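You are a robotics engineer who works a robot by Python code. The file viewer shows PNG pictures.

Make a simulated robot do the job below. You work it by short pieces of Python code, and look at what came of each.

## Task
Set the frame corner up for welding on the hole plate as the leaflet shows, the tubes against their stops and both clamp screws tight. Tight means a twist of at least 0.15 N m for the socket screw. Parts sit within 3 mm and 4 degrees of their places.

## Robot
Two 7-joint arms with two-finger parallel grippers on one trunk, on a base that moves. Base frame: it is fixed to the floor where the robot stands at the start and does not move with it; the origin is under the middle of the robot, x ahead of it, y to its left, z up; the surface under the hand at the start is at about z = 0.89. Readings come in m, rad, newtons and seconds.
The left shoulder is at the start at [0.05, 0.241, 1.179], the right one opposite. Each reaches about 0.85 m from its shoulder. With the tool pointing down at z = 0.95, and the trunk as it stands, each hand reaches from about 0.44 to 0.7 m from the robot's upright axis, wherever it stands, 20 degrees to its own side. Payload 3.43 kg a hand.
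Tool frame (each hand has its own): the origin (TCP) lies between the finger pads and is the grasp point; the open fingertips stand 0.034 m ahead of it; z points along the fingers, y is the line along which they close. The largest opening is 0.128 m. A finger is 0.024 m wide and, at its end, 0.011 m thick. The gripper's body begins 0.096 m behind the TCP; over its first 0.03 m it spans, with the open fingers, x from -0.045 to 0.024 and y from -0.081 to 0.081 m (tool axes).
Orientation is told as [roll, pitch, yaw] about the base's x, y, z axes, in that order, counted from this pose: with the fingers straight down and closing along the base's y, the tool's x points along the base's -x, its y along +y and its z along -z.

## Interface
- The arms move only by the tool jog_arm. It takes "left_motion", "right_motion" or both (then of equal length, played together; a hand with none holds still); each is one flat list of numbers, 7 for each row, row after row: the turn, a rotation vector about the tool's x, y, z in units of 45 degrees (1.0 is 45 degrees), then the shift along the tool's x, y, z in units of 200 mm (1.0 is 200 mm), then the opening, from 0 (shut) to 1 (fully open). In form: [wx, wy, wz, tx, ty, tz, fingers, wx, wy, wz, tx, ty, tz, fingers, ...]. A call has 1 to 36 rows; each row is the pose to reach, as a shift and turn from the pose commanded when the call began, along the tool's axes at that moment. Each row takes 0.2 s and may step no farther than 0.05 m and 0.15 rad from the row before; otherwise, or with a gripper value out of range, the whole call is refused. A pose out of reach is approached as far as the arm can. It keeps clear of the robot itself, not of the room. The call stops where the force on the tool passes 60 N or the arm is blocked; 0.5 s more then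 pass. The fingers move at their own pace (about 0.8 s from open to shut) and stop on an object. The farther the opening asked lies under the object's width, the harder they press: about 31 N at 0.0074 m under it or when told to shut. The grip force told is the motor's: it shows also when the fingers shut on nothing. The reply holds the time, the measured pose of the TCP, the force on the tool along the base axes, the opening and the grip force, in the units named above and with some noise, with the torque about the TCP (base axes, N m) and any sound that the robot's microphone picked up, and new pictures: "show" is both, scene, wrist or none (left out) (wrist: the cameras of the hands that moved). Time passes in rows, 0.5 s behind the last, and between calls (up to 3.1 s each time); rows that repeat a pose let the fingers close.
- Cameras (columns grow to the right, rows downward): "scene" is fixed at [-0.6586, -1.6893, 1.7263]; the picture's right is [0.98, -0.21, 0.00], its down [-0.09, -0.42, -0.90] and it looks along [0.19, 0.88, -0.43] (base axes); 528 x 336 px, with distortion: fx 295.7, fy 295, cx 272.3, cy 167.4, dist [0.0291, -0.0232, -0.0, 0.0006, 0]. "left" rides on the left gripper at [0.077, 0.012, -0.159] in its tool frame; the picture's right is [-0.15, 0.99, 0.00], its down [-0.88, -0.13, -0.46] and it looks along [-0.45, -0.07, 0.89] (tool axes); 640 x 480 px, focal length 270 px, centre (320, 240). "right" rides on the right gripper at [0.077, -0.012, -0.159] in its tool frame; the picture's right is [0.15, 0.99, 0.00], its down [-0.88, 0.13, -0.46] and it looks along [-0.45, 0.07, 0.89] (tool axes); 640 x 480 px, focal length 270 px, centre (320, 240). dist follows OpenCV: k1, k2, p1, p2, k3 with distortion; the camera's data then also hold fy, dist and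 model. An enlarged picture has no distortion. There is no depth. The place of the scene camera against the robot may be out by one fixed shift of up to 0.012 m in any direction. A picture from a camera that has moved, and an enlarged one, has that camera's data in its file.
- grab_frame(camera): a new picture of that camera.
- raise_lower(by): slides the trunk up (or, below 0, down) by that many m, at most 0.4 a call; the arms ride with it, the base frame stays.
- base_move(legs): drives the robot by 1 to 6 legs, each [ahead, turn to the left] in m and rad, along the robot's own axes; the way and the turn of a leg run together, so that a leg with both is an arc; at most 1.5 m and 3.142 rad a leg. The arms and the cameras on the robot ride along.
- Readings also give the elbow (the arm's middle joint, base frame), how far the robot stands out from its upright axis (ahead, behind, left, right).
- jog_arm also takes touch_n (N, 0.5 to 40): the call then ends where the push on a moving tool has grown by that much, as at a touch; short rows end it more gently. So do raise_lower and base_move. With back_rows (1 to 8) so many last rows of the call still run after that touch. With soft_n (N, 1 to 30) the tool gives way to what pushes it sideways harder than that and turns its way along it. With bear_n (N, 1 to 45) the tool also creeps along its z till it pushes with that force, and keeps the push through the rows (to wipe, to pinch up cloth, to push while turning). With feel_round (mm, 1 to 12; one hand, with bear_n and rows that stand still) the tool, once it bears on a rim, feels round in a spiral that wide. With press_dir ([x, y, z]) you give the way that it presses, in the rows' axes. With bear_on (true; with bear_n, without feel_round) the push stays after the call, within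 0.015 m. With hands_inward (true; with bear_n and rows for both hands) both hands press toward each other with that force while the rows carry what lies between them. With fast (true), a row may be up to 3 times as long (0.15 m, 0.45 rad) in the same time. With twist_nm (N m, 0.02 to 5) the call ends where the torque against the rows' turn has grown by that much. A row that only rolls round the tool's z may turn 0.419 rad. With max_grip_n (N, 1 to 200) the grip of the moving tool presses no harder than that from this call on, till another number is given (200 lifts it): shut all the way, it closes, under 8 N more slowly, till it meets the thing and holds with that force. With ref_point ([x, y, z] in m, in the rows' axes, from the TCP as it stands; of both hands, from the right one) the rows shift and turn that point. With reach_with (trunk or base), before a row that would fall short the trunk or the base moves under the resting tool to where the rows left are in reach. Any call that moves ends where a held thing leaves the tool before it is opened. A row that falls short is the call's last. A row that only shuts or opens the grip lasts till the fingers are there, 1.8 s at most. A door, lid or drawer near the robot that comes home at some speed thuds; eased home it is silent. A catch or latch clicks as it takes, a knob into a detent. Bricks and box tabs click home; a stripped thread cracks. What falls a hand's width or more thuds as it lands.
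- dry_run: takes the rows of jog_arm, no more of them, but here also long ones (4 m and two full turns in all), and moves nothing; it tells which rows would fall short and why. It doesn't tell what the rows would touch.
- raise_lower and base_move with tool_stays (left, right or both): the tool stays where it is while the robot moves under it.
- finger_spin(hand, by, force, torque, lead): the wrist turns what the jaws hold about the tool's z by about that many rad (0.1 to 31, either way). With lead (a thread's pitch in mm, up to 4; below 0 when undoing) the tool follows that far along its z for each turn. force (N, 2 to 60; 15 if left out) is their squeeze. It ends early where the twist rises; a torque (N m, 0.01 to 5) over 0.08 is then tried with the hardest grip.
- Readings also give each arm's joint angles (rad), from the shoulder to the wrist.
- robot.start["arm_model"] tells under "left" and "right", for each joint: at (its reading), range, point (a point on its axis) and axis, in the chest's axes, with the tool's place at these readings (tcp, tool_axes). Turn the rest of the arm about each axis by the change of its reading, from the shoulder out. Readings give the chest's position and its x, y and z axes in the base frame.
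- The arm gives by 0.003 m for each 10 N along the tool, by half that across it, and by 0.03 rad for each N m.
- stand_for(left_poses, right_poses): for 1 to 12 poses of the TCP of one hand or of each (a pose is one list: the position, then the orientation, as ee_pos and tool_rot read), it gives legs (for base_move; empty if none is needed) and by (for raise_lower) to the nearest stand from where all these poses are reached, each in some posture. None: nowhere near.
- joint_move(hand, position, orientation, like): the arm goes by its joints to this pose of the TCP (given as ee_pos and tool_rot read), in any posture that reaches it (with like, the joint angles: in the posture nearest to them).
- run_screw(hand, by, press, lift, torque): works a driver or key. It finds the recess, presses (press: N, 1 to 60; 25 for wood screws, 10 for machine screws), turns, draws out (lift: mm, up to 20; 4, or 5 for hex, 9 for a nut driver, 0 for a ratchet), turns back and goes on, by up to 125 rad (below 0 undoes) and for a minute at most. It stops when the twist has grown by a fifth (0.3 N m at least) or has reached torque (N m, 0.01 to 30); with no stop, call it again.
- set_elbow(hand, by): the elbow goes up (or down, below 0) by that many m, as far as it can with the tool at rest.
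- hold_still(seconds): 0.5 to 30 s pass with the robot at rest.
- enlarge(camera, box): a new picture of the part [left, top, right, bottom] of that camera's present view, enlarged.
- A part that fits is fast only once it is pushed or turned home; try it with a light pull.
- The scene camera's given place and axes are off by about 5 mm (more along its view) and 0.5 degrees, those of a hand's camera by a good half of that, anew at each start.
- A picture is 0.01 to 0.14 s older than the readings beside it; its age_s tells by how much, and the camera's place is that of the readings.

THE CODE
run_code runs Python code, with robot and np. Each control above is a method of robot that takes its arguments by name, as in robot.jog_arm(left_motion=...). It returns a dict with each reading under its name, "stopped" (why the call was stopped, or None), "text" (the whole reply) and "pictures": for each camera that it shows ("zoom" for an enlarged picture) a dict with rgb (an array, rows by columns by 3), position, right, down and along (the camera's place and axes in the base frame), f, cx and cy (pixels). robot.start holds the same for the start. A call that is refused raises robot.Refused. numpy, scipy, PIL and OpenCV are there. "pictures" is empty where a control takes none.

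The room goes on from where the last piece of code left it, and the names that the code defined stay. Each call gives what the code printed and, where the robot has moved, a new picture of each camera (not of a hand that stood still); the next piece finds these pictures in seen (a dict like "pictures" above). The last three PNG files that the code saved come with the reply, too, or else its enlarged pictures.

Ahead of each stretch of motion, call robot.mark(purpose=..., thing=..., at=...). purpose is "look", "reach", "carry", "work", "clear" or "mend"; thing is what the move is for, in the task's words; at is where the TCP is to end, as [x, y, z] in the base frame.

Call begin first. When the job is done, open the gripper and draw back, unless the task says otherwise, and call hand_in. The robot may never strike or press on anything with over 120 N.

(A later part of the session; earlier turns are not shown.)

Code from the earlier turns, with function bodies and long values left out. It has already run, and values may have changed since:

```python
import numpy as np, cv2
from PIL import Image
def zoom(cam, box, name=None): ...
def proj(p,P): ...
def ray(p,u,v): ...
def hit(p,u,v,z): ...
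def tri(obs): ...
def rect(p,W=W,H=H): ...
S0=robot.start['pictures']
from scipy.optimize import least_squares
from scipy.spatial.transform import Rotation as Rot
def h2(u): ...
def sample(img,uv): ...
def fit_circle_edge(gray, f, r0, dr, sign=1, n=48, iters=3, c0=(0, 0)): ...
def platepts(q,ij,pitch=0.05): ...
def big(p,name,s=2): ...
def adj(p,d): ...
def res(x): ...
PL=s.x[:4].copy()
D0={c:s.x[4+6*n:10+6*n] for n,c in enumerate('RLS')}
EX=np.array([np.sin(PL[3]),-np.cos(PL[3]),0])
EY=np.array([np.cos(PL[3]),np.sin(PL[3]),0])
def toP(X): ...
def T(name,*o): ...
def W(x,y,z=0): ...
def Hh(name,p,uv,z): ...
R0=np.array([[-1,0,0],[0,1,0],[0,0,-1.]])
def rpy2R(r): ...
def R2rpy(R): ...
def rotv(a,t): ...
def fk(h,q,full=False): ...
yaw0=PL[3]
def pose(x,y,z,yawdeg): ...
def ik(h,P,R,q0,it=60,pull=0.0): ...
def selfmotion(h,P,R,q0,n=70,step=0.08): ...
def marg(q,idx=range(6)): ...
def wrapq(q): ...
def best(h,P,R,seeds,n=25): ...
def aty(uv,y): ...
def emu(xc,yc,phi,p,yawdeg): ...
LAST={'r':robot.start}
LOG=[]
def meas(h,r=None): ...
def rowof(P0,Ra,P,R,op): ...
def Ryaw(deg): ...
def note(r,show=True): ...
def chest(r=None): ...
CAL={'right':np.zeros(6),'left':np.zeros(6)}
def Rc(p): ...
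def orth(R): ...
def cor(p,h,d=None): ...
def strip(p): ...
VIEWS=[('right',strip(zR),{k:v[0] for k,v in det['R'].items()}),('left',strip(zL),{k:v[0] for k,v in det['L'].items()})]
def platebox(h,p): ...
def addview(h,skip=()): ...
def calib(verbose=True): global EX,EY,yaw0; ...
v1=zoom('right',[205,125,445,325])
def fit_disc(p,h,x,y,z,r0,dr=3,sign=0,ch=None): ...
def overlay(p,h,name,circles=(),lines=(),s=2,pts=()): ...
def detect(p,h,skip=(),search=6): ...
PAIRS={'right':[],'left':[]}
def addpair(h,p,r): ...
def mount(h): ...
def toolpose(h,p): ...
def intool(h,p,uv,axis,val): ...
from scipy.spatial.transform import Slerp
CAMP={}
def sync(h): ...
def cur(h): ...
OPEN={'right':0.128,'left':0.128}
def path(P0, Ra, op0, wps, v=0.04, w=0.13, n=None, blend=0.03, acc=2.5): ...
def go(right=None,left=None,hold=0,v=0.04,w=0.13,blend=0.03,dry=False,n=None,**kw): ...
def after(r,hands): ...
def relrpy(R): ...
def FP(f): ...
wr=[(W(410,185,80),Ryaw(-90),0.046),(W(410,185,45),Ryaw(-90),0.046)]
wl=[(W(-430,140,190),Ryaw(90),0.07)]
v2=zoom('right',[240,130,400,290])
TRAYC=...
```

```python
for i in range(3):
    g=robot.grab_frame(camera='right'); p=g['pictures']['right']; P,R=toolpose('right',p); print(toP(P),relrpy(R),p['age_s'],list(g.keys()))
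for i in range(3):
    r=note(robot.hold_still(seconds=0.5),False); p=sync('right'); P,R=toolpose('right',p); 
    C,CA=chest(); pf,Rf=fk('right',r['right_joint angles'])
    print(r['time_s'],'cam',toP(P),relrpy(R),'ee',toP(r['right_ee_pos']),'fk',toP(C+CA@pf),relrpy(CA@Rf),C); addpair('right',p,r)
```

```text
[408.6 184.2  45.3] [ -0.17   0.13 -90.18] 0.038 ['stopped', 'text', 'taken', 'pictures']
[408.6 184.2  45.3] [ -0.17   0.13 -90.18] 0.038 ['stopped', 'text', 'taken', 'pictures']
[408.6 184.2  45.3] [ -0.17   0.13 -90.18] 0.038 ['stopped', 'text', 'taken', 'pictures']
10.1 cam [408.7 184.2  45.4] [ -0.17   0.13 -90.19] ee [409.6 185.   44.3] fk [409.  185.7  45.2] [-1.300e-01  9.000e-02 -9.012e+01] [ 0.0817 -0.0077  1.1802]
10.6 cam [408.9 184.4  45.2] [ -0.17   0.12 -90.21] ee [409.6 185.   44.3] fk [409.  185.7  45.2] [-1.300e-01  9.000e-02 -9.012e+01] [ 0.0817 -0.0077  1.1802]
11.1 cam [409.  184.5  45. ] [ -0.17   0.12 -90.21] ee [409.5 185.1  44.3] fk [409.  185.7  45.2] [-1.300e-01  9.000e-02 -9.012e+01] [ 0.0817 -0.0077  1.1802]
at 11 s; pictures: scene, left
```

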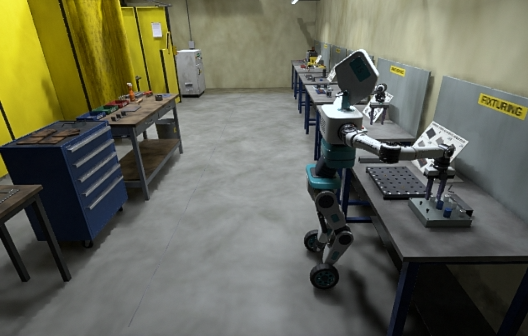

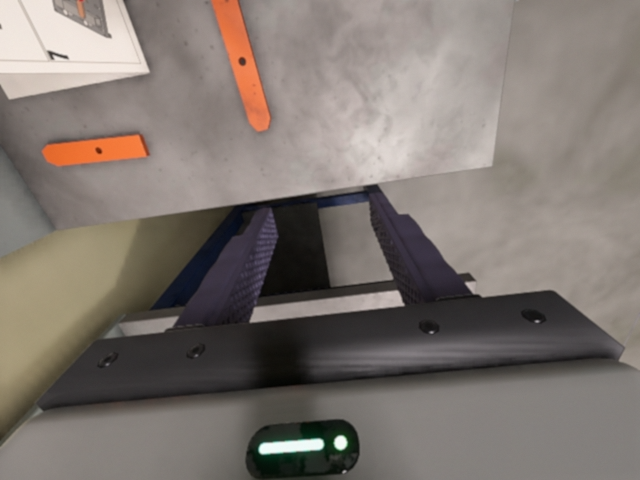

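```python
def calib(verbose=True):
    global EX,EY,yaw0
    n=len(VIEWS)
    def res(x):
        out=[]
        for k,(h,p,d) in enumerate(VIEWS):
            dd=(x[4:10] if h=='right' else x[10:16])+x[16+6*k:22+6*k]
            ij=np.array(list(d.keys())); uv=np.array(list(d.values()))
            out.append(((proj(cor(p,h,dd),platepts(x[:4],ij))-uv)/0.25).ravel())
            out.append(x[16+6*k:19+6*k]/0.0007); out.append(x[19+6*k:22+6*k]/0.001)
        for o in(4,10): out.append(x[o:o+3]/0.002); out.append(x[o+3:o+6]/0.004)
        return np.concatenate(out)
    s=least_squares(res,np.r_[PL,CAL['right'],CAL['left'],np.zeros(6*n)],loss='soft_l1',f_scale=2,x_scale=0.001)
    PL[:]=s.x[:4]; CAL['right']=s.x[4:10]; CAL['left']=s.x[10:16]
    EX=np.array([np.sin(PL[3]),-np.cos(PL[3]),0]); EY=np.array([np.cos(PL[3]),np.sin(PL[3]),0]); yaw0=PL[3]
    sd=np.sqrt(np.diag(np.linalg.inv(s.jac.T@s.jac)))
    if verbose:
        print('PL',PL.round(4),'sd',(sd[:4]*1000).round(2)); print('R',(CAL['right']*1000).round(2),(sd[4:10]*1000).round(2)); print('L',(CAL['left']*1000).round(2),(sd[10:16]*1000).round(2))
        print('rms',np.std(s.fun).round(2),'per view',(s.x[16:].reshape(-1,6)*1000).round(2)[-3:])
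p=sync('right'); d=detect(p,'right'); print(d)
za=zoom('right',[170,0,400,120]); d=detect(za,'right'); print(d)
calib()
for z in(0.028,0.030,0.032,0.034):
    a=[intool('right',v1,h2(uv),2,z)*1000 for uv in((191,314),(1033,432),(192,459),(990,565))]; b=[intool('right',v2,h2(uv),2,z)*1000 for uv in((451,411),(836,465))]
    print(z,'sep',(a[1]-a[0])[1].round(1),(b[1]-b[0])[1].round(1),'d',((a[1]-a[0])[1]-(b[1]-b[0])[1]).round(1),'mid',np.mean(a,0).round(1),np.mean(b,0).round(1),np.round(a,1)[:,0])
print(LAST['r']['right_width'])
```

```text
{(6, 2): array([205.1751314,  20.8694857]), (6, 3): array([287.8213314 ,  35.13192885]), (6, 4): array([367.54258367,  49.00916516])}
{(6, 2): array([98.7649246, 59.0144783]), (6, 3): array([328.78329055,  98.73034575]), (6, 4): array([550.61904004, 137.03928226])}
PL [ 0.3274 -0.1109  0.8947 -0.2103] sd [1.07 0.61 1.68 2.52]
R [ 1.5  -0.31 -1.84 -3.35 -1.69 -0.1 ] [0.64 0.97 1.53 1.04 1.44 2.3 ]
L [-0.72  1.    2.32  1.9  -1.01 -2.43] [0.77 1.29 1.63 0.9  1.41 2.3 ]
rms 0.31 per view [[-0.04  0.05  0.52 -0.34 -0.1   0.89]
 [-0.27  0.41  0.63 -0.09  0.74 -0.22]
 [-0.04  0.06 -0.29  0.08 -0.44  0.48]]
0.028 sep 130.1 47.6 d 82.5 mid [ 0.7 -0.4 28. ] [12.5 -0.5 28. ] [ 12.6  12.7 -11.2 -11.1]
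0.03 sep 131.4 48.1 d 83.3 mid [-0.1 -0.3 30. ] [11.8 -0.4 30. ] [ 11.9  12.  -12.2 -12. ]
0.032 sep 132.8 48.6 d 84.2 mid [-0.9 -0.2 32. ] [11.1 -0.3 32. ] [ 11.2  11.3 -13.1 -13. ]
0.034 sep 134.2 49.1 d 85.1 mid [-1.7 -0.1 34. ] [10.4 -0.2 34. ] [ 10.5  10.6 -14.1 -13.9]
0.0457
at 11 s; pictures: 142_zoom.png
```

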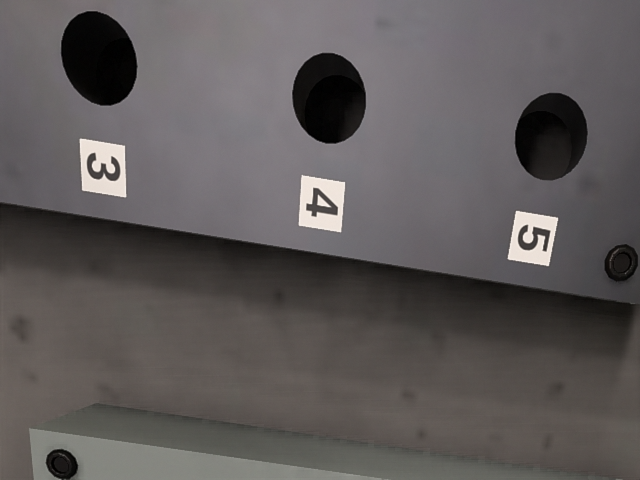

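```python
def pnp(p,h,X,uv,sp=0.001,sr=0.0012,su=0.25):
    def res(d): return np.r_[((proj(cor(p,h,CAL[h]+d),X)-uv)/su).ravel(),d[:3]/sp,d[3:]/sr]
    s=least_squares(res,np.zeros(6),x_scale=0.001,loss='soft_l1',f_scale=2); return s.x,np.abs(s.fun[:-6]).max()*su
# tray corner screws, from the first hover view
h_,p_,d_=VIEWS[4]
dv,e=pnp(p_,'right',platepts(PL,np.array(list(d_.keys()))),np.array(list(d_.values()))); print(dv*1000,e)
c1=cor(v1,'right',CAL['right']+dv)
for uv in((123,79),(1112,230),(143,840),(888,925)): print(toP(hit(c1,*h2(uv),PL[2]+0.005)))
g=v1['rgb'].astype(float).mean(2)
for x,y in((388,88),(388,282),(572,88),(572,282)):
    f=lambda q:proj(c1,W(x,y,5.5)+np.outer(q[:,0],EX)/1000+np.outer(q[:,1],EY)/1000)
    print(x,y,fit_circle_edge(g,f,4,1.5))
for x,y,z,r0 in [(x,y,37,12) for x,y in((410,185),(410,255),(480,255))]+[(480,185,45,15),(445,110,22,6.5),(515,110,22,6.5)]:
    f=lambda q:proj(c1,W(x,y,z)+np.outer(q[:,0],EX)/1000+np.outer(q[:,1],EY)/1000)
    print(x,y,fit_circle_edge(g,f,r0,2,sign=0))
```

```text
[-0.03942927  0.08323496 -0.31313833  0.06354111 -0.48830183  0.59710274] 0.11509942881048119
[380.2  80.4   5. ]
[380.3 290.3   5. ]
[580.7  80.3   5. ]
[580.6 290.4   5. ]
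388 88 (array([0.25215568, 0.08643289]), np.float64(3.9551958286667057), np.float64(0.09149329234756176))
388 282 (array([0.27462708, 0.48180469]), np.float64(3.97572971186018), np.float64(0.1340777226504679))
572 88 (array([ 0.72384292, -0.08214951]), np.float64(4.134171037611644), np.float64(0.23407492528259943))
572 282 (array([0.74311851, 0.59097252]), np.float64(4.108190172077699), np.float64(0.22263897291380652))
410 185 (array([0.51189762, 0.51467082]), np.float64(11.86450109502196), np.float64(0.6253642381142135))
410 255 (array([-0.03735756,  0.61636351]), np.float64(11.85987374290526), np.float64(0.8889787562541587))
480 255 (array([0.78391029, 0.36241734]), np.float64(11.373720244706448), np.float64(0.5110237042932195))
480 185 (array([-0.08961225,  0.13601093]), np.float64(14.575346926416929), np.float64(0.3314695026760206))
445 110 (array([0.48938628, 0.09035598]), np.float64(6.470260159015433), np.float64(0.20973246930147416))
515 110 (array([ 0.89905895, -0.02091618]), np.float64(6.408288592491273), np.float64(0.780086362846153))
at 11 s; pictures: none, as the robot has not moved
```

```python
TRS=[(388.25,88.1),(388.25,282.4),(572.6,88.0),(572.6,282.5)]
SKIP=set()
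def feats(p,h):
    d=detect(p,h,SKIP,search=4); X=[W(i*50,j*50) for i,j in d]; uv=list(d.values()); names=list(d)
    pc=cor(p,h); g=p['rgb'].astype(float).mean(2)
    for x,y in TRS:
        if (W(x,y,5.5)-pc['position'])@pc['along']<0.05: continue
        f=lambda q:proj(pc,W(x,y,5.5)+np.outer(q[:,0],EX)/1000+np.outer(q[:,1],EY)/1000)
        b=f(np.array([[7,0],[-7,0],[0,7],[0,-7.]]))
        if b.min()<0 or b[:,0].max()>g.shape[1]-1 or b[:,1].max()>g.shape[0]-1: continue
        c,r,e=fit_circle_edge(g,f,4,2.8); c,r,e=fit_circle_edge(g,f,4,1.2,c0=c)
        if e<0.25 and abs(r-4)<0.3: X.append(W(x,y,5.5)); uv.append(f(c[None])[0]); names.append((x,y))
    return names,X,uv,d
VIS={}
def loc(h,keep=False,verbose=True):
    p=sync(h); z=zoom(h,[110,0,530,315]); names,X,uv,d=feats(z,h)
    # express in the full picture's pixels
    X=list(X); UV=[[(u-z['cx'])/z['f']*p['f']+p['cx'],(v-z['cy'])/z['f']*p['f']+p['cy']] for u,v in uv]
    n2,X2,uv2,d2=feats(p,h)
    for a,b,c in zip(n2,X2,uv2):
        if a not in names: names.append(a);X.append(b);UV.append(list(c))
    if len(X)==0: VIS[h]=np.zeros(6); print('no features'); return toolpose(h,p)
    dv,e=pnp(p,h,np.array(X),np.array(UV),su=0.15); VIS[h]=dv
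    dd={k:np.array(u) for k,u in zip(names,UV) if isinstance(k[0],int)}
    if keep and len(dd)>=4: VIEWS.append((h,strip(p),dd))
    P,R=vtool(h,p)
    if verbose: print('  loc',h,len(X),'feat, maxres %.2f'%e,'P',toP(P),'rpy',relrpy(R),'dv',(dv*1000).round(1))
    return P,R
def vcam(h,p): return cor(p,h,CAL[h]+VIS[h])
def vtool(h,p):
    Pg,Rg=toolpose(h,p); a=cor(p,h); b=vcam(h,p); D=Rc(b)@Rc(a).T
    return b['position']+D@(Pg-a['position']),D@Rg
def overlay(p,h,name,circles=(),lines=(),s=2,vis=True):
    pc=(vcam(h,p) if vis else cor(p,h)) if h else p; im=cv2.resize(p['rgb'],None,fx=s,fy=s,interpolation=cv2.INTER_CUBIC).copy()
    th=np.linspace(0,2*np.pi,60)
    def dr(X,col):
        uv=(proj(pc,X)+0.5)*s-0.5; cv2.polylines(im,[np.int32(np.clip(uv,-5000,5000)*16)],False,col,1,cv2.LINE_AA,4)
    for x,y,z,r in circles: dr([W(x+r*np.cos(t),y+r*np.sin(t),z) for t in th],(255,0,0))
    for L in lines: dr([W(*q) for q in L],(0,255,0))
    Image.fromarray(im).save(name)
P,R=loc('right')
v2=zoom('right',[270,170,370,270])
overlay(v2,'right','a.png',circles=TRAYC)
```

```text
loc right 5 feat, maxres 0.28 P [411.2 184.9  44.6] rpy [ -0.1    0.11 -90.36] dv [-0.1  1.3  0.9 -0.4  1.5 -0.3]
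at 11 s; pictures: a.png
```

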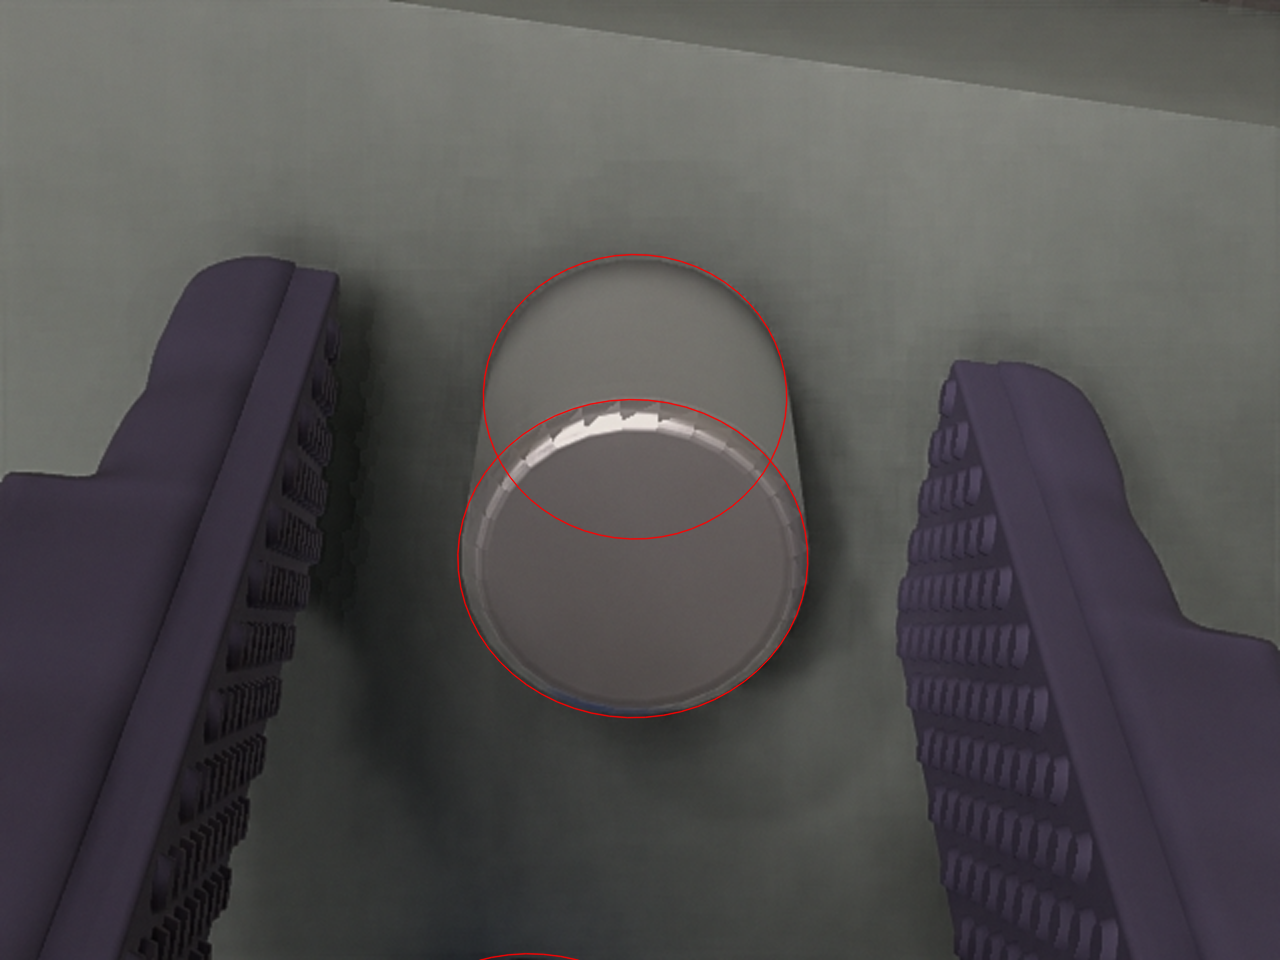

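```python
def cur(h): return vtool(h,sync(h))
VIS.setdefault('left',np.zeros(6))
def after(r,hands):
    note(r,False)
    ex=[l for l in r['text'].split('\n') if not l.startswith(('left_','right_','time_s','trunk','robot x','stands','chest','left joints','right joints'))]
    print('t=%.1f'%r['time_s'],'stopped:',r['stopped'],ex)
    for h in hands:
        p=sync(h); addpair(h,p,r)
        print(' ',h,'ee',toP(r[h+'_ee_pos']),'F',FP(r[h+'_force']),'M',FP(np.array(r[h+'_moment'])*100)/100,'w %.1f g %.1f'%(r[h+'_width']*1000,r[h+'_grasp_force']),'q',np.round(r[h+'_joint angles'],2))
        loc(h,keep=KEEP)
    return r
KEEP=False
# freeze the mount estimate from here on so that offsets stay comparable
MOUNT={h:mount(h) for h in PAIRS}
def mount(h): return MOUNT[h]
def grip(h,op,shift=(0,0,0),**kw):
    P,R=cur(h); d=R.T@(EX*shift[0]+EY*shift[1]+np.array([0,0,shift[2]]))/1000/0.2
    r=robot.jog_arm(**{h+'_motion':[0,0,0,*map(float,d),op/0.128]},**kw); OPEN[h]=op
    return after(r,[h])
def inhand(h,x,y,z):
    P,R=cur(h); return R.T@(W(x,y,z)-P)
def aim(off,x,y,z,R): return W(x,y,z)-R@off
r=grip('right',0)
OFF=inhand('right',410.1,185.1,5); print('peg base in tool',OFF*1000)
big(zoom('right',[270,170,370,270]),'a.png')
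```

```text
t=12.1 stopped: None []
  right ee [410.1 185.4  44.4] F [-0.7  1.2  0.6] M [ 0.073 -0.005 -0.02 ] w 24.0 g 31.2 q [ 1.8   1.3  -1.86  1.61 -1.51  1.49 -1.25]
  loc right 5 feat, maxres 0.28 P [411.2 185.3  44.7] rpy [-1.000e-02  1.200e-01 -9.034e+01] dv [ 0.3  1.   0.4 -0.3  1.4  0. ]
peg base in tool [ 1.02074052 -0.24674328 39.7427505 ]
at 12 s; pictures: scene, right, a.png
```

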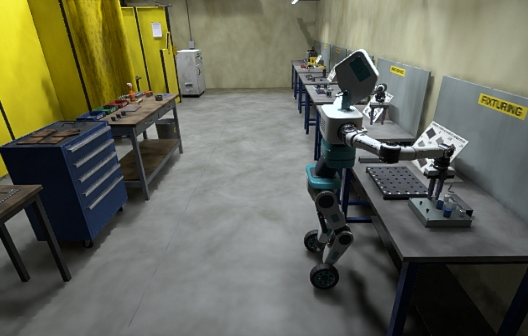

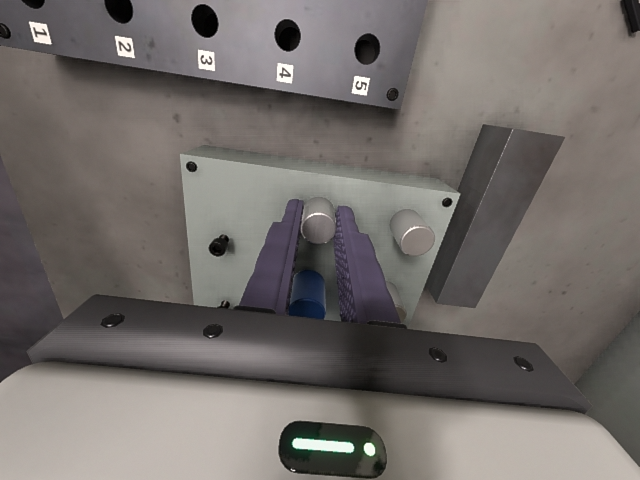

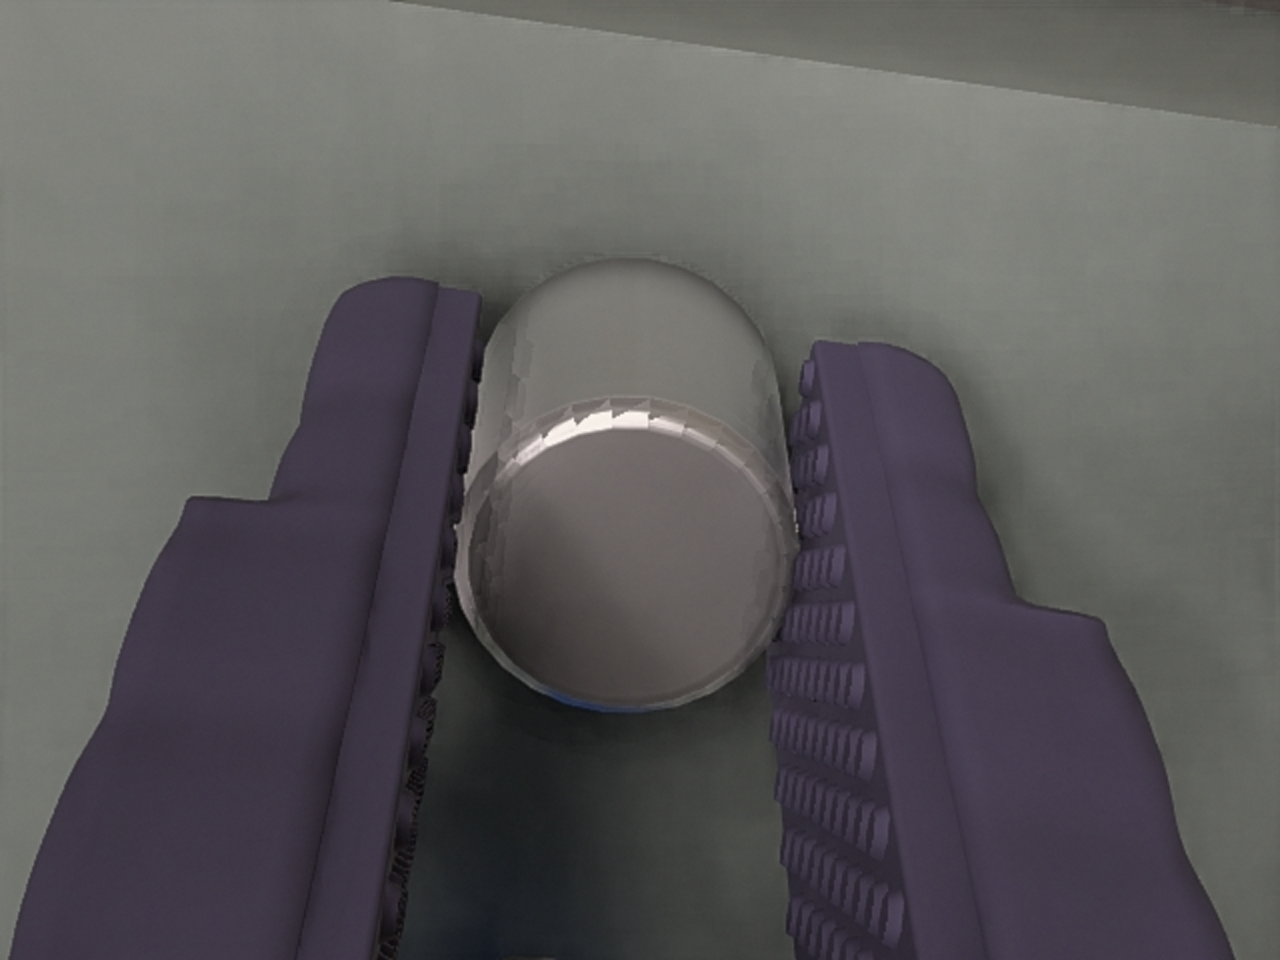

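```python
Rg=Ryaw(-90); P,R=cur('right')
robot.mark(purpose='carry',thing='stop',at=list(aim(OFF,0,50,0,Rg)))
wp=[(P+[0,0,0.07],R,0),(aim(OFF,0,50,62,Rg),Rg,0),(aim(OFF,0,50,40,Rg),Rg,0)]
print(go(right=wp,dry=True))
KEEP=True
r=go(right=wp,blend=0.03,v=0.035)
def pegview(name,r0,hgt,box=[270,170,370,270],extra=()):
    P,R=cur('right'); b=toP(P+R@OFF); t=toP(P+R@(OFF-[0,0,hgt/1000])); print('peg base',b,'top',t)
    overlay(zoom('right',box),'right',name,circles=[(*b,r0),(*t,r0)]+list(extra))
pegview('a.png',12.5,32,extra=[(0,50,0,8)])
uv=proj(S0['scene'],W(0,50,30))[0]; big(zoom('scene',[int(uv[0]-18),int(uv[1]-12),int(uv[0]+18),int(uv[1]+12)]),'b.png',1.5)
```

```text
every row is in reach
t=16.1 stopped: None []
  right ee [-1.4 48.8 78.5] F [-0.4 -0.1 -1.6] M [ 0.025  0.026 -0.02 ] w 24.0 g 31.2 q [ 1.88  0.4  -1.76  2.15 -1.36  1.36  0.14]
  loc right 7 feat, maxres 0.08 P [-0.6 49.1 77.9] rpy [-8.000e-02  2.000e-02 -8.999e+01] dv [ 0.3  0.8 -0.3 -0.5 -0.1  1.3]
peg base [-1.6 48.8 38.2] top [-1.6 48.8 70.2]
at 16 s; pictures: scene, right, a.png, b.png
```

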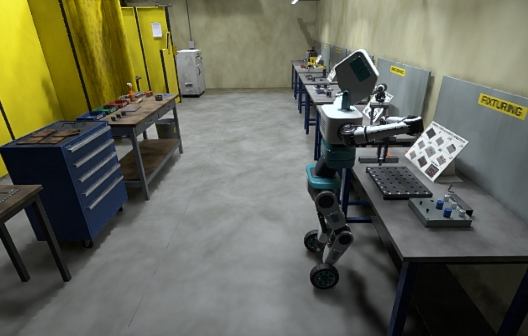

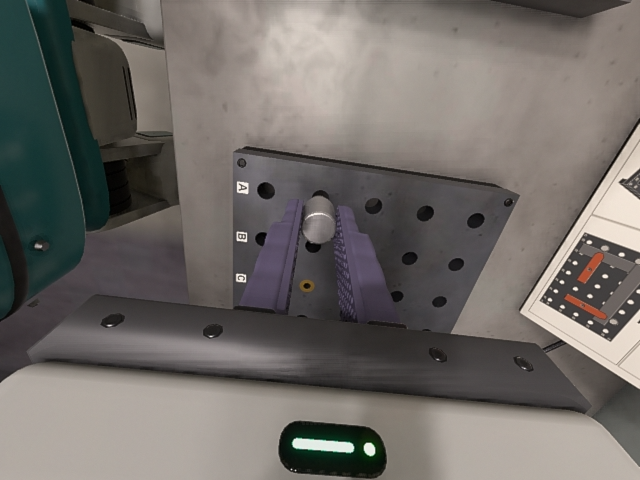

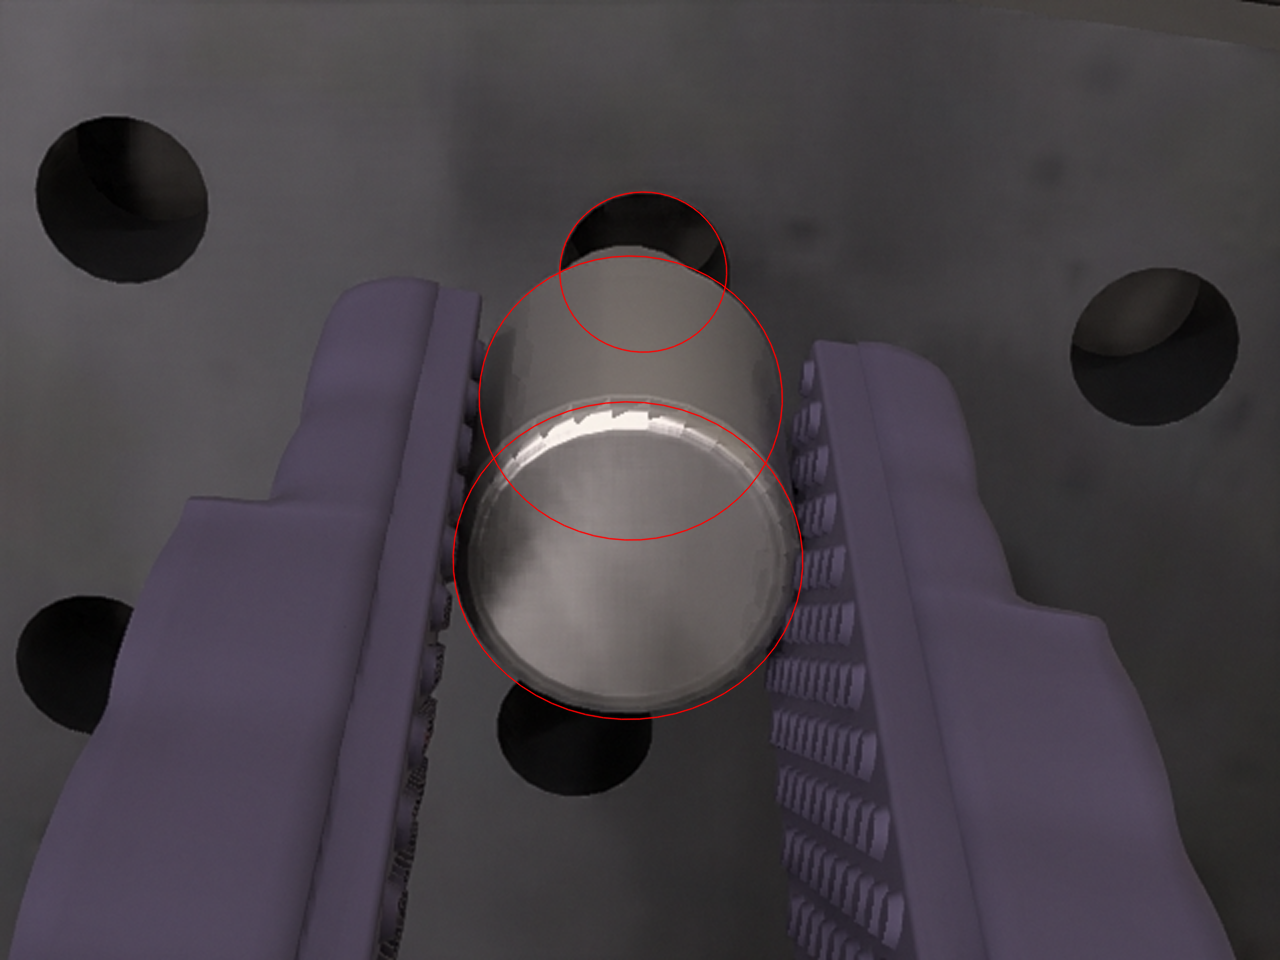

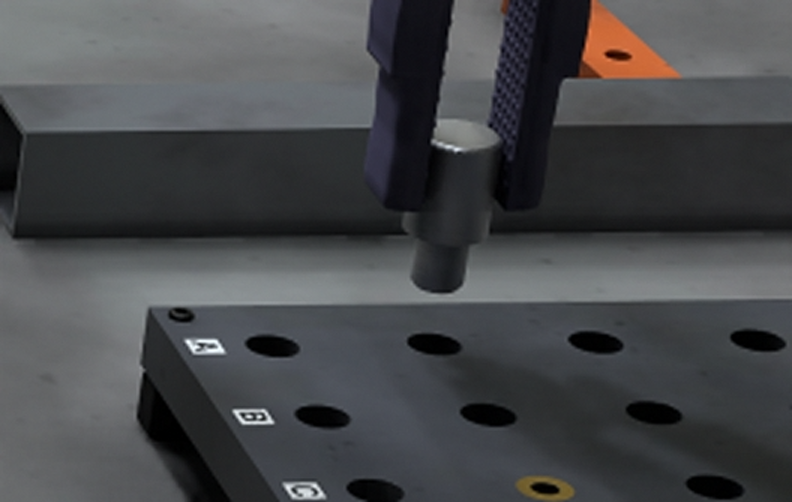

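```python
KEEP=False
r=go(right=[(aim(OFF,0,50,30,Rg),Rg,0),(aim(OFF,0,50,21,Rg),Rg,0)],v=0.012)
def pegview(name,r0,hgt,box=[280,175,360,255],extra=(),sh=18):
    P,R=cur('right'); b=toP(P+R@OFF); t=toP(P+R@(OFF-[0,0,hgt/1000])); s=toP(P+R@(OFF+[0,0,sh/1000])); print('peg base',b,'top',t,'tip',s)
    overlay(zoom('right',box),'right',name,circles=[(*b,r0),(*t,r0),(*s,7.7)]+list(extra))
pegview('a.png',12.5,31,extra=[(0,50,0,8)])
def sceneview(x,y,z,name,half=18,s=1.5):
    uv=proj(adj(S0['scene'],D0['S']),W(x,y,z))[0]; p=zoom('scene',[int(uv[0]-half),int(uv[1]-half*.64),int(uv[0]+half),int(uv[1]+half*.64)]); big(p,name,s); return p
p=sceneview(0,50,20,'b.png')
```

```text
t=17.1 stopped: None []
  right ee [-0.2 49.3 63.2] F [ 0.3 -0.3 -2.2] M [-0.034  0.013  0.02 ] w 24.0 g 31.6 q [ 1.85  0.41 -1.79  2.16 -1.41  1.34  0.14]
  loc right 8 feat, maxres 0.13 P [ 1.7 50.1 61.5] rpy [ -0.    -0.11 -89.88] dv [-0.9  0.9  0.3 -0.8 -0.4  0.1]
peg base [ 0.8 49.9 21.8] top [ 0.7 49.9 52.8] tip [ 0.8 49.9  3.8]
at 17 s; pictures: scene, right, a.png, b.png
```

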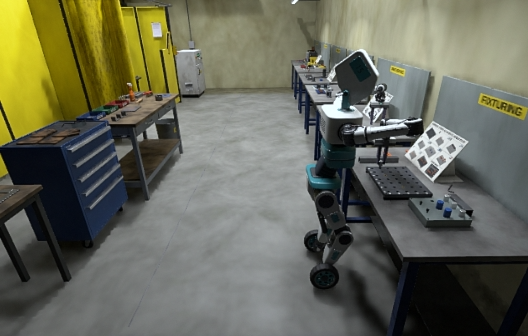

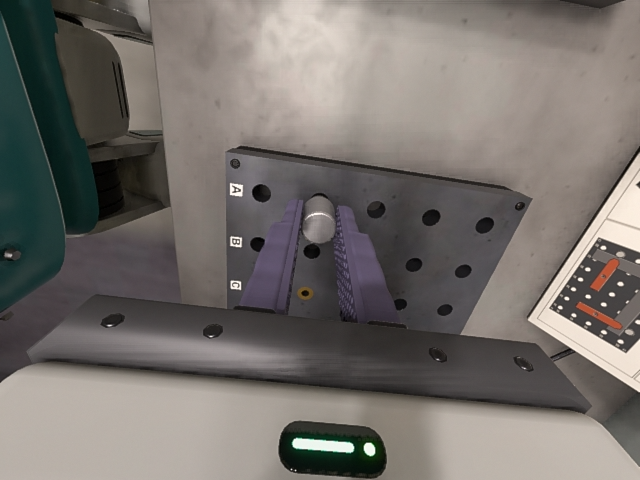

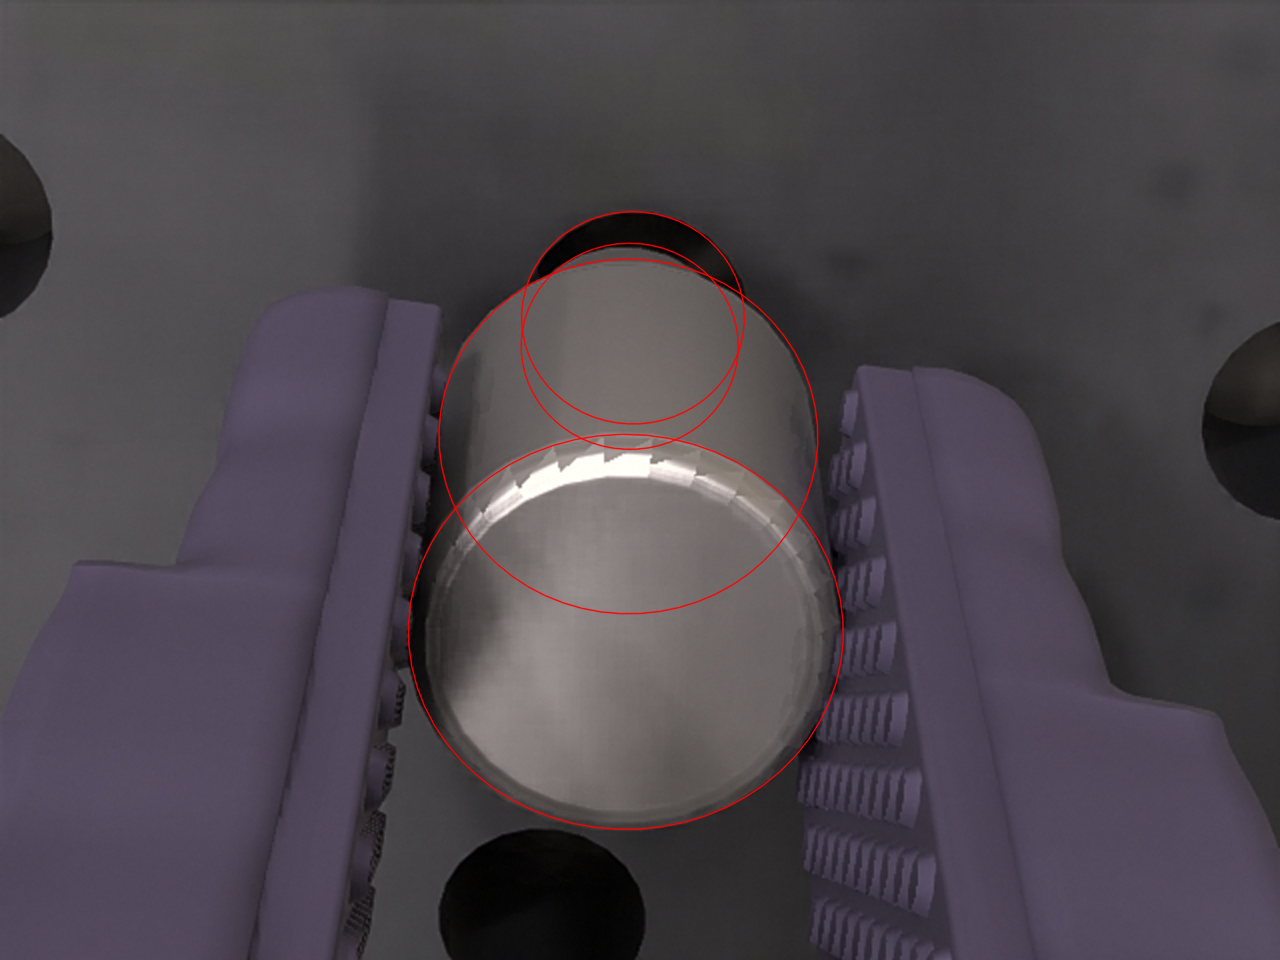

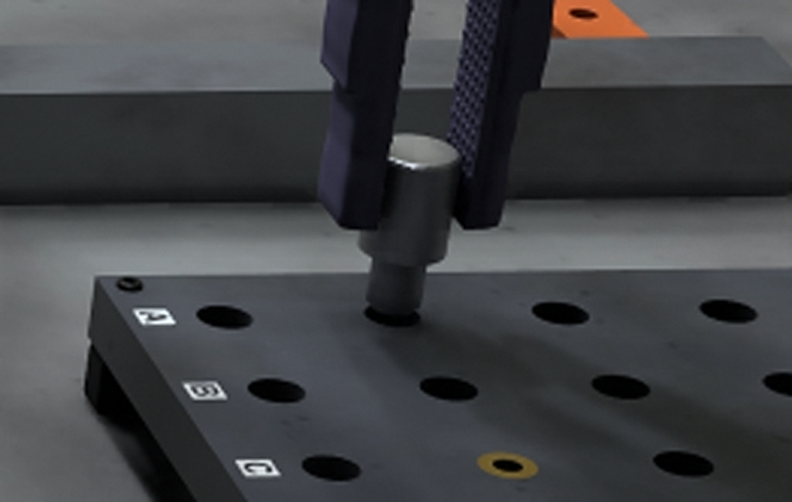

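```python
r=go(right=[(aim(OFF,0.1,50,19.5,Rg),Rg,0),(aim(OFF,0.1,50,-2.5,Rg),Rg,0)],v=0.005,blend=0.001,touch_n=8)
pegview('a.png',12.5,31,extra=[(0,50,0,8)])
p=sceneview(0,50,20,'b.png')
```

```text
t=18.9 stopped: None []
  right ee [-0.8 50.6 40.2] F [ 1.6 -1.   5.8] M [ 0.043 -0.011 -0.03 ] w 24.0 g 31.2 q [ 1.81  0.39 -1.83  2.16 -1.47  1.31  0.16]
  loc right 8 feat, maxres 0.22 P [ 1.1 50.4 39.6] rpy [ 8.000e-02 -3.000e-02 -8.989e+01] dv [-1.9 -0.3  1.2 -1.  -0.2  0.5]
peg base [ 0.1 50.3 -0.2] top [ 0.  50.2 30.8] tip [  0.1  50.3 -18.2]
at 19 s; pictures: scene, right, a.png, b.png
```

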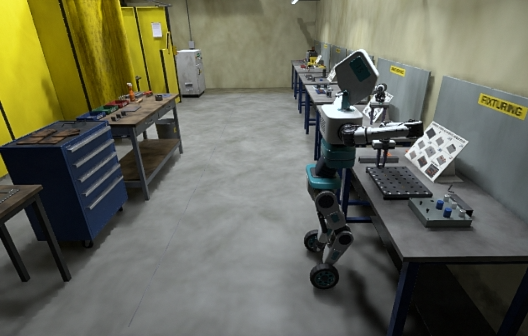

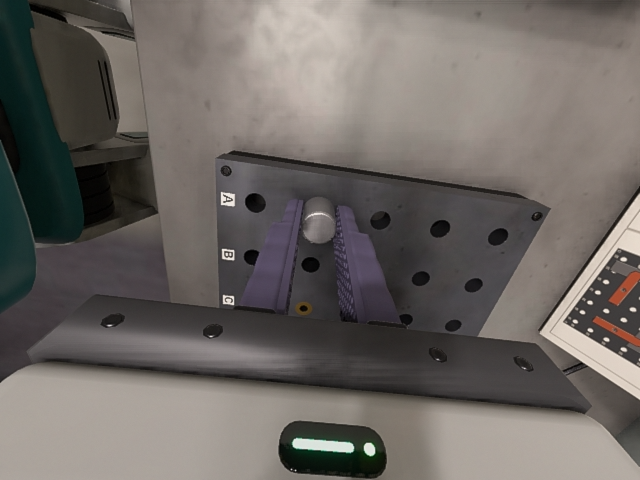

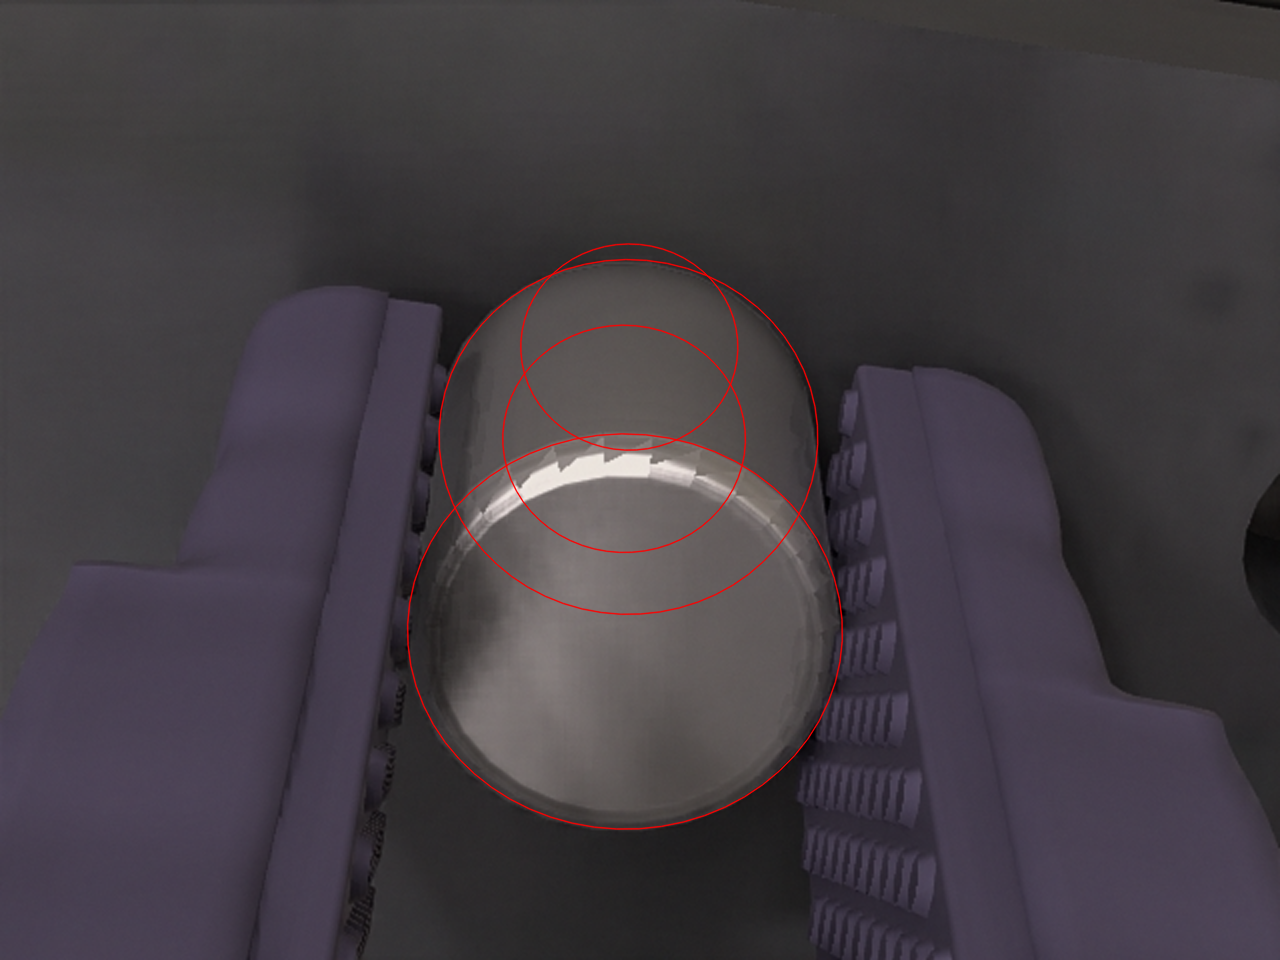

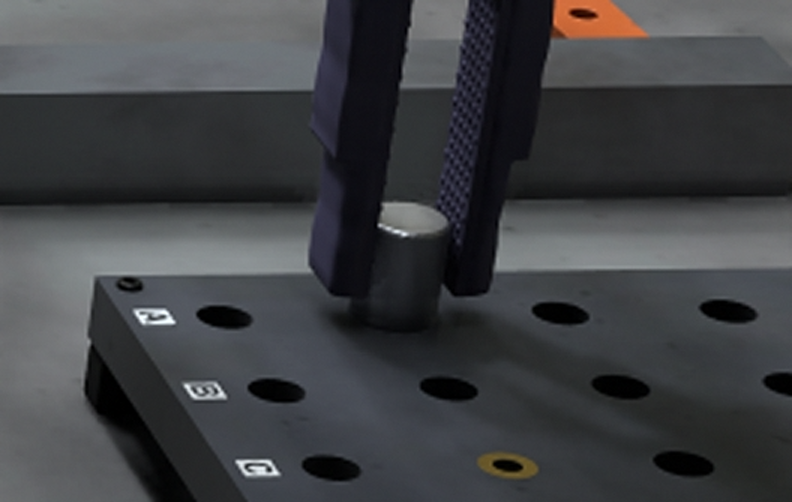

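```python
def release(h,op,thing):
    P,R=cur(h); robot.mark(purpose='clear',thing=thing,at=list(P+[0,0,0.05])); return grip(h,op)
def reach_peg(x,y,zg,op,thing,zt=100,R=None):
    R=Rg if R is None else R
    P,Ra=cur('right'); robot.mark(purpose='reach',thing=thing,at=list(W(x,y,zg)))
    up=P.copy(); up[2]=W(0,0,zt)[2]
    return go(right=[(up,Ra,op),(W(x,y,zt+5),R,op),(W(x,y,zg),R,op)],blend=0.035,v=0.04)
release('right',0.046,'stop'); SKIP.add((0,1))
reach_peg(410.7,255.6,45,0.046,'stop')
overlay(zoom('right',[270,170,370,270]),'right','a.png',circles=TRAYC)
p=sceneview(0,50,20,'b.png')
```

```text
t=20.1 stopped: None []
  right ee [-0.9 50.6 40.2] F [-0.1  0.2  0.5] M [ 0.006  0.022 -0.03 ] w 46.1 g 0.0 q [ 1.81  0.39 -1.83  2.16 -1.47  1.31  0.16]
  loc right 8 feat, maxres 0.17 P [ 1.  50.4 39.6] rpy [-2.000e-02 -5.000e-02 -8.987e+01] dv [-2.  -0.3  1.1 -0.9 -0.2  0.5]
t=23.9 stopped: None []
  right ee [410.4 253.   44.8] F [ 0.4 -0.1  0.1] M [0.008 0.012 0.01 ] w 46.1 g 0.0 q [ 1.72  1.07 -1.83  1.28 -1.46  1.47 -1.36]
  loc right 3 feat, maxres 0.16 P [411.7 254.   43.7] rpy [  0.17   0.16 -90.18] dv [-1.1  0.2  0.   0.4  1.9 -1. ]
at 24 s; pictures: scene, right, a.png, b.png
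```

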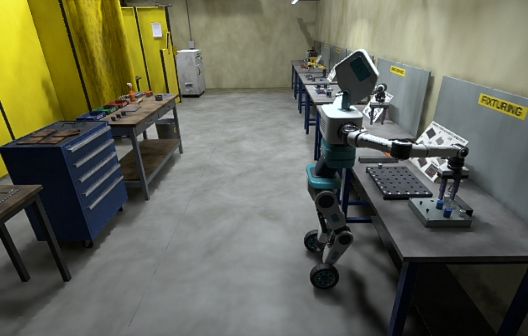

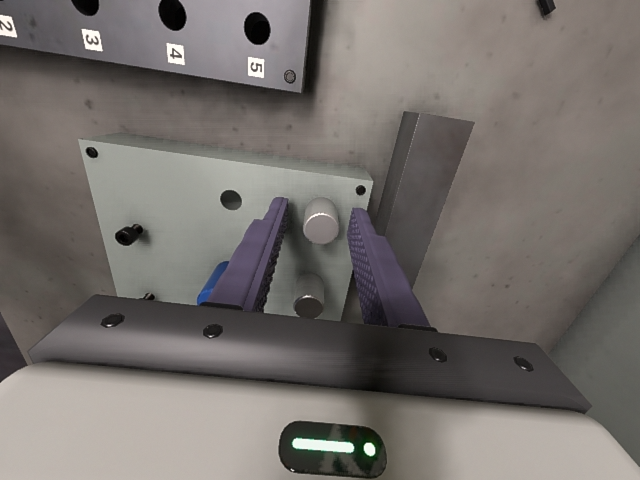

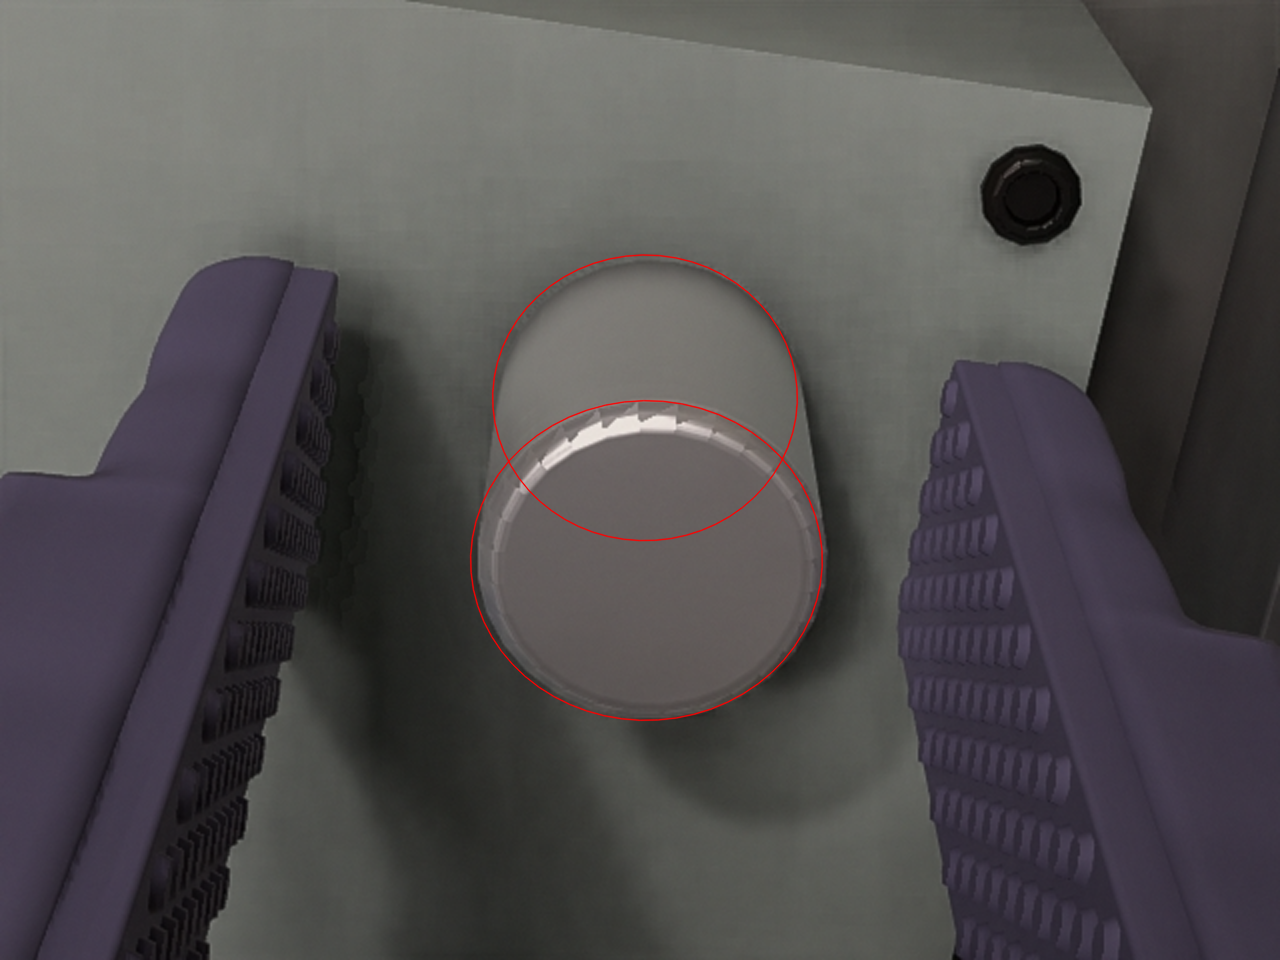

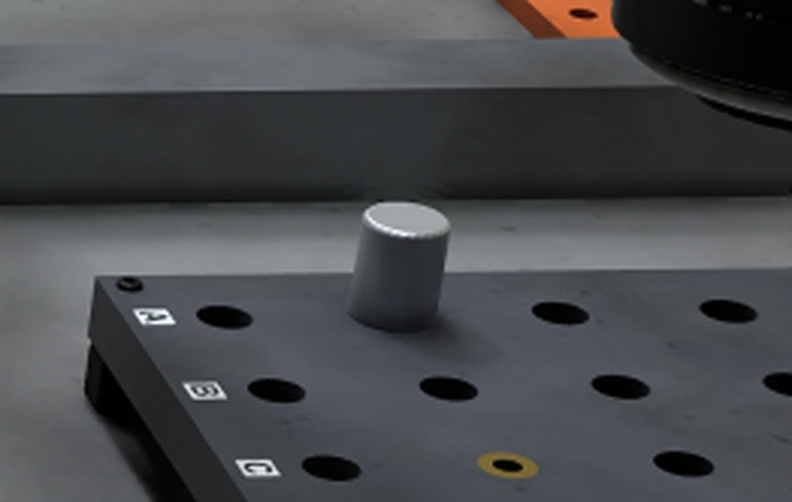

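```python
FY=-0.00035
def grab_peg(x,y,zg):
    global OFF
    P,R=cur('right'); q=toP(P); o=R.T@(W(x,y,5)-P)
    d=R@np.array([o[0]-0.0008 if abs(o[0]-0.0008)>0.001 else 0,o[1]-FY,0])
    grip('right',0,shift=(d@EX*1000,d@EY*1000,zg-q[2] if abs(zg-q[2])>0.8 else 0))
    OFF=inhand('right',x,y,5); OFF[1]=FY; print('peg base in tool',(OFF*1000).round(2))
def carry_peg(x,y,thing,lift=0.07,zc=62,zh=25,R=None):
    R=Rg if R is None else R
    P,Ra=cur('right'); robot.mark(purpose='carry',thing=thing,at=list(aim(OFF,x,y,0,R)))
    return go(right=[(P+[0,0,lift],Ra,0),(aim(OFF,x,y,zc,R),R,0),(aim(OFF,x,y,zh,R),R,0)],blend=0.03,v=0.035)
grab_peg(410.2,255.4,45)
carry_peg(0,150,'stop')
pegview('a.png',12.5,31,extra=[(0,150,0,8)])
```

```text
t=25.0 stopped: None []
  right ee [411.6 256.   46.3] F [ 2.   0.1 -0.1] M [-0.036 -0.069  0.01 ] w 24.3 g 31.2 q [ 1.73  1.07 -1.83  1.27 -1.46  1.48 -1.36]
  loc right 3 feat, maxres 0.21 P [412.5 255.4  45.1] rpy [  0.15   0.   -90.23] dv [-1.1  1.1  1.   0.1  2.7 -0.6]
peg base in tool [ 2.25 -0.35 40.12]
t=28.9 stopped: None []
  right ee [ -0.5 150.1  65.1] F [-0.1 -0.2 -1.4] M [ 0.004 -0.02  -0.02 ] w 24.3 g 30.6 q [ 1.81  0.39 -1.79  1.81 -1.38  1.39 -0.18]
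  loc right 8 feat, maxres 0.08 P [  1.  150.4  64.1] rpy [ 1.500e-01  5.000e-02 -9.028e+01] dv [-0.1  1.   0.9 -0.1  0.3 -1.3]
peg base [ -1.3 150.1  24. ] top [ -1.3 150.   55. ] tip [ -1.3 150.2   6. ]
at 29 s; pictures: scene, right, a.png
```

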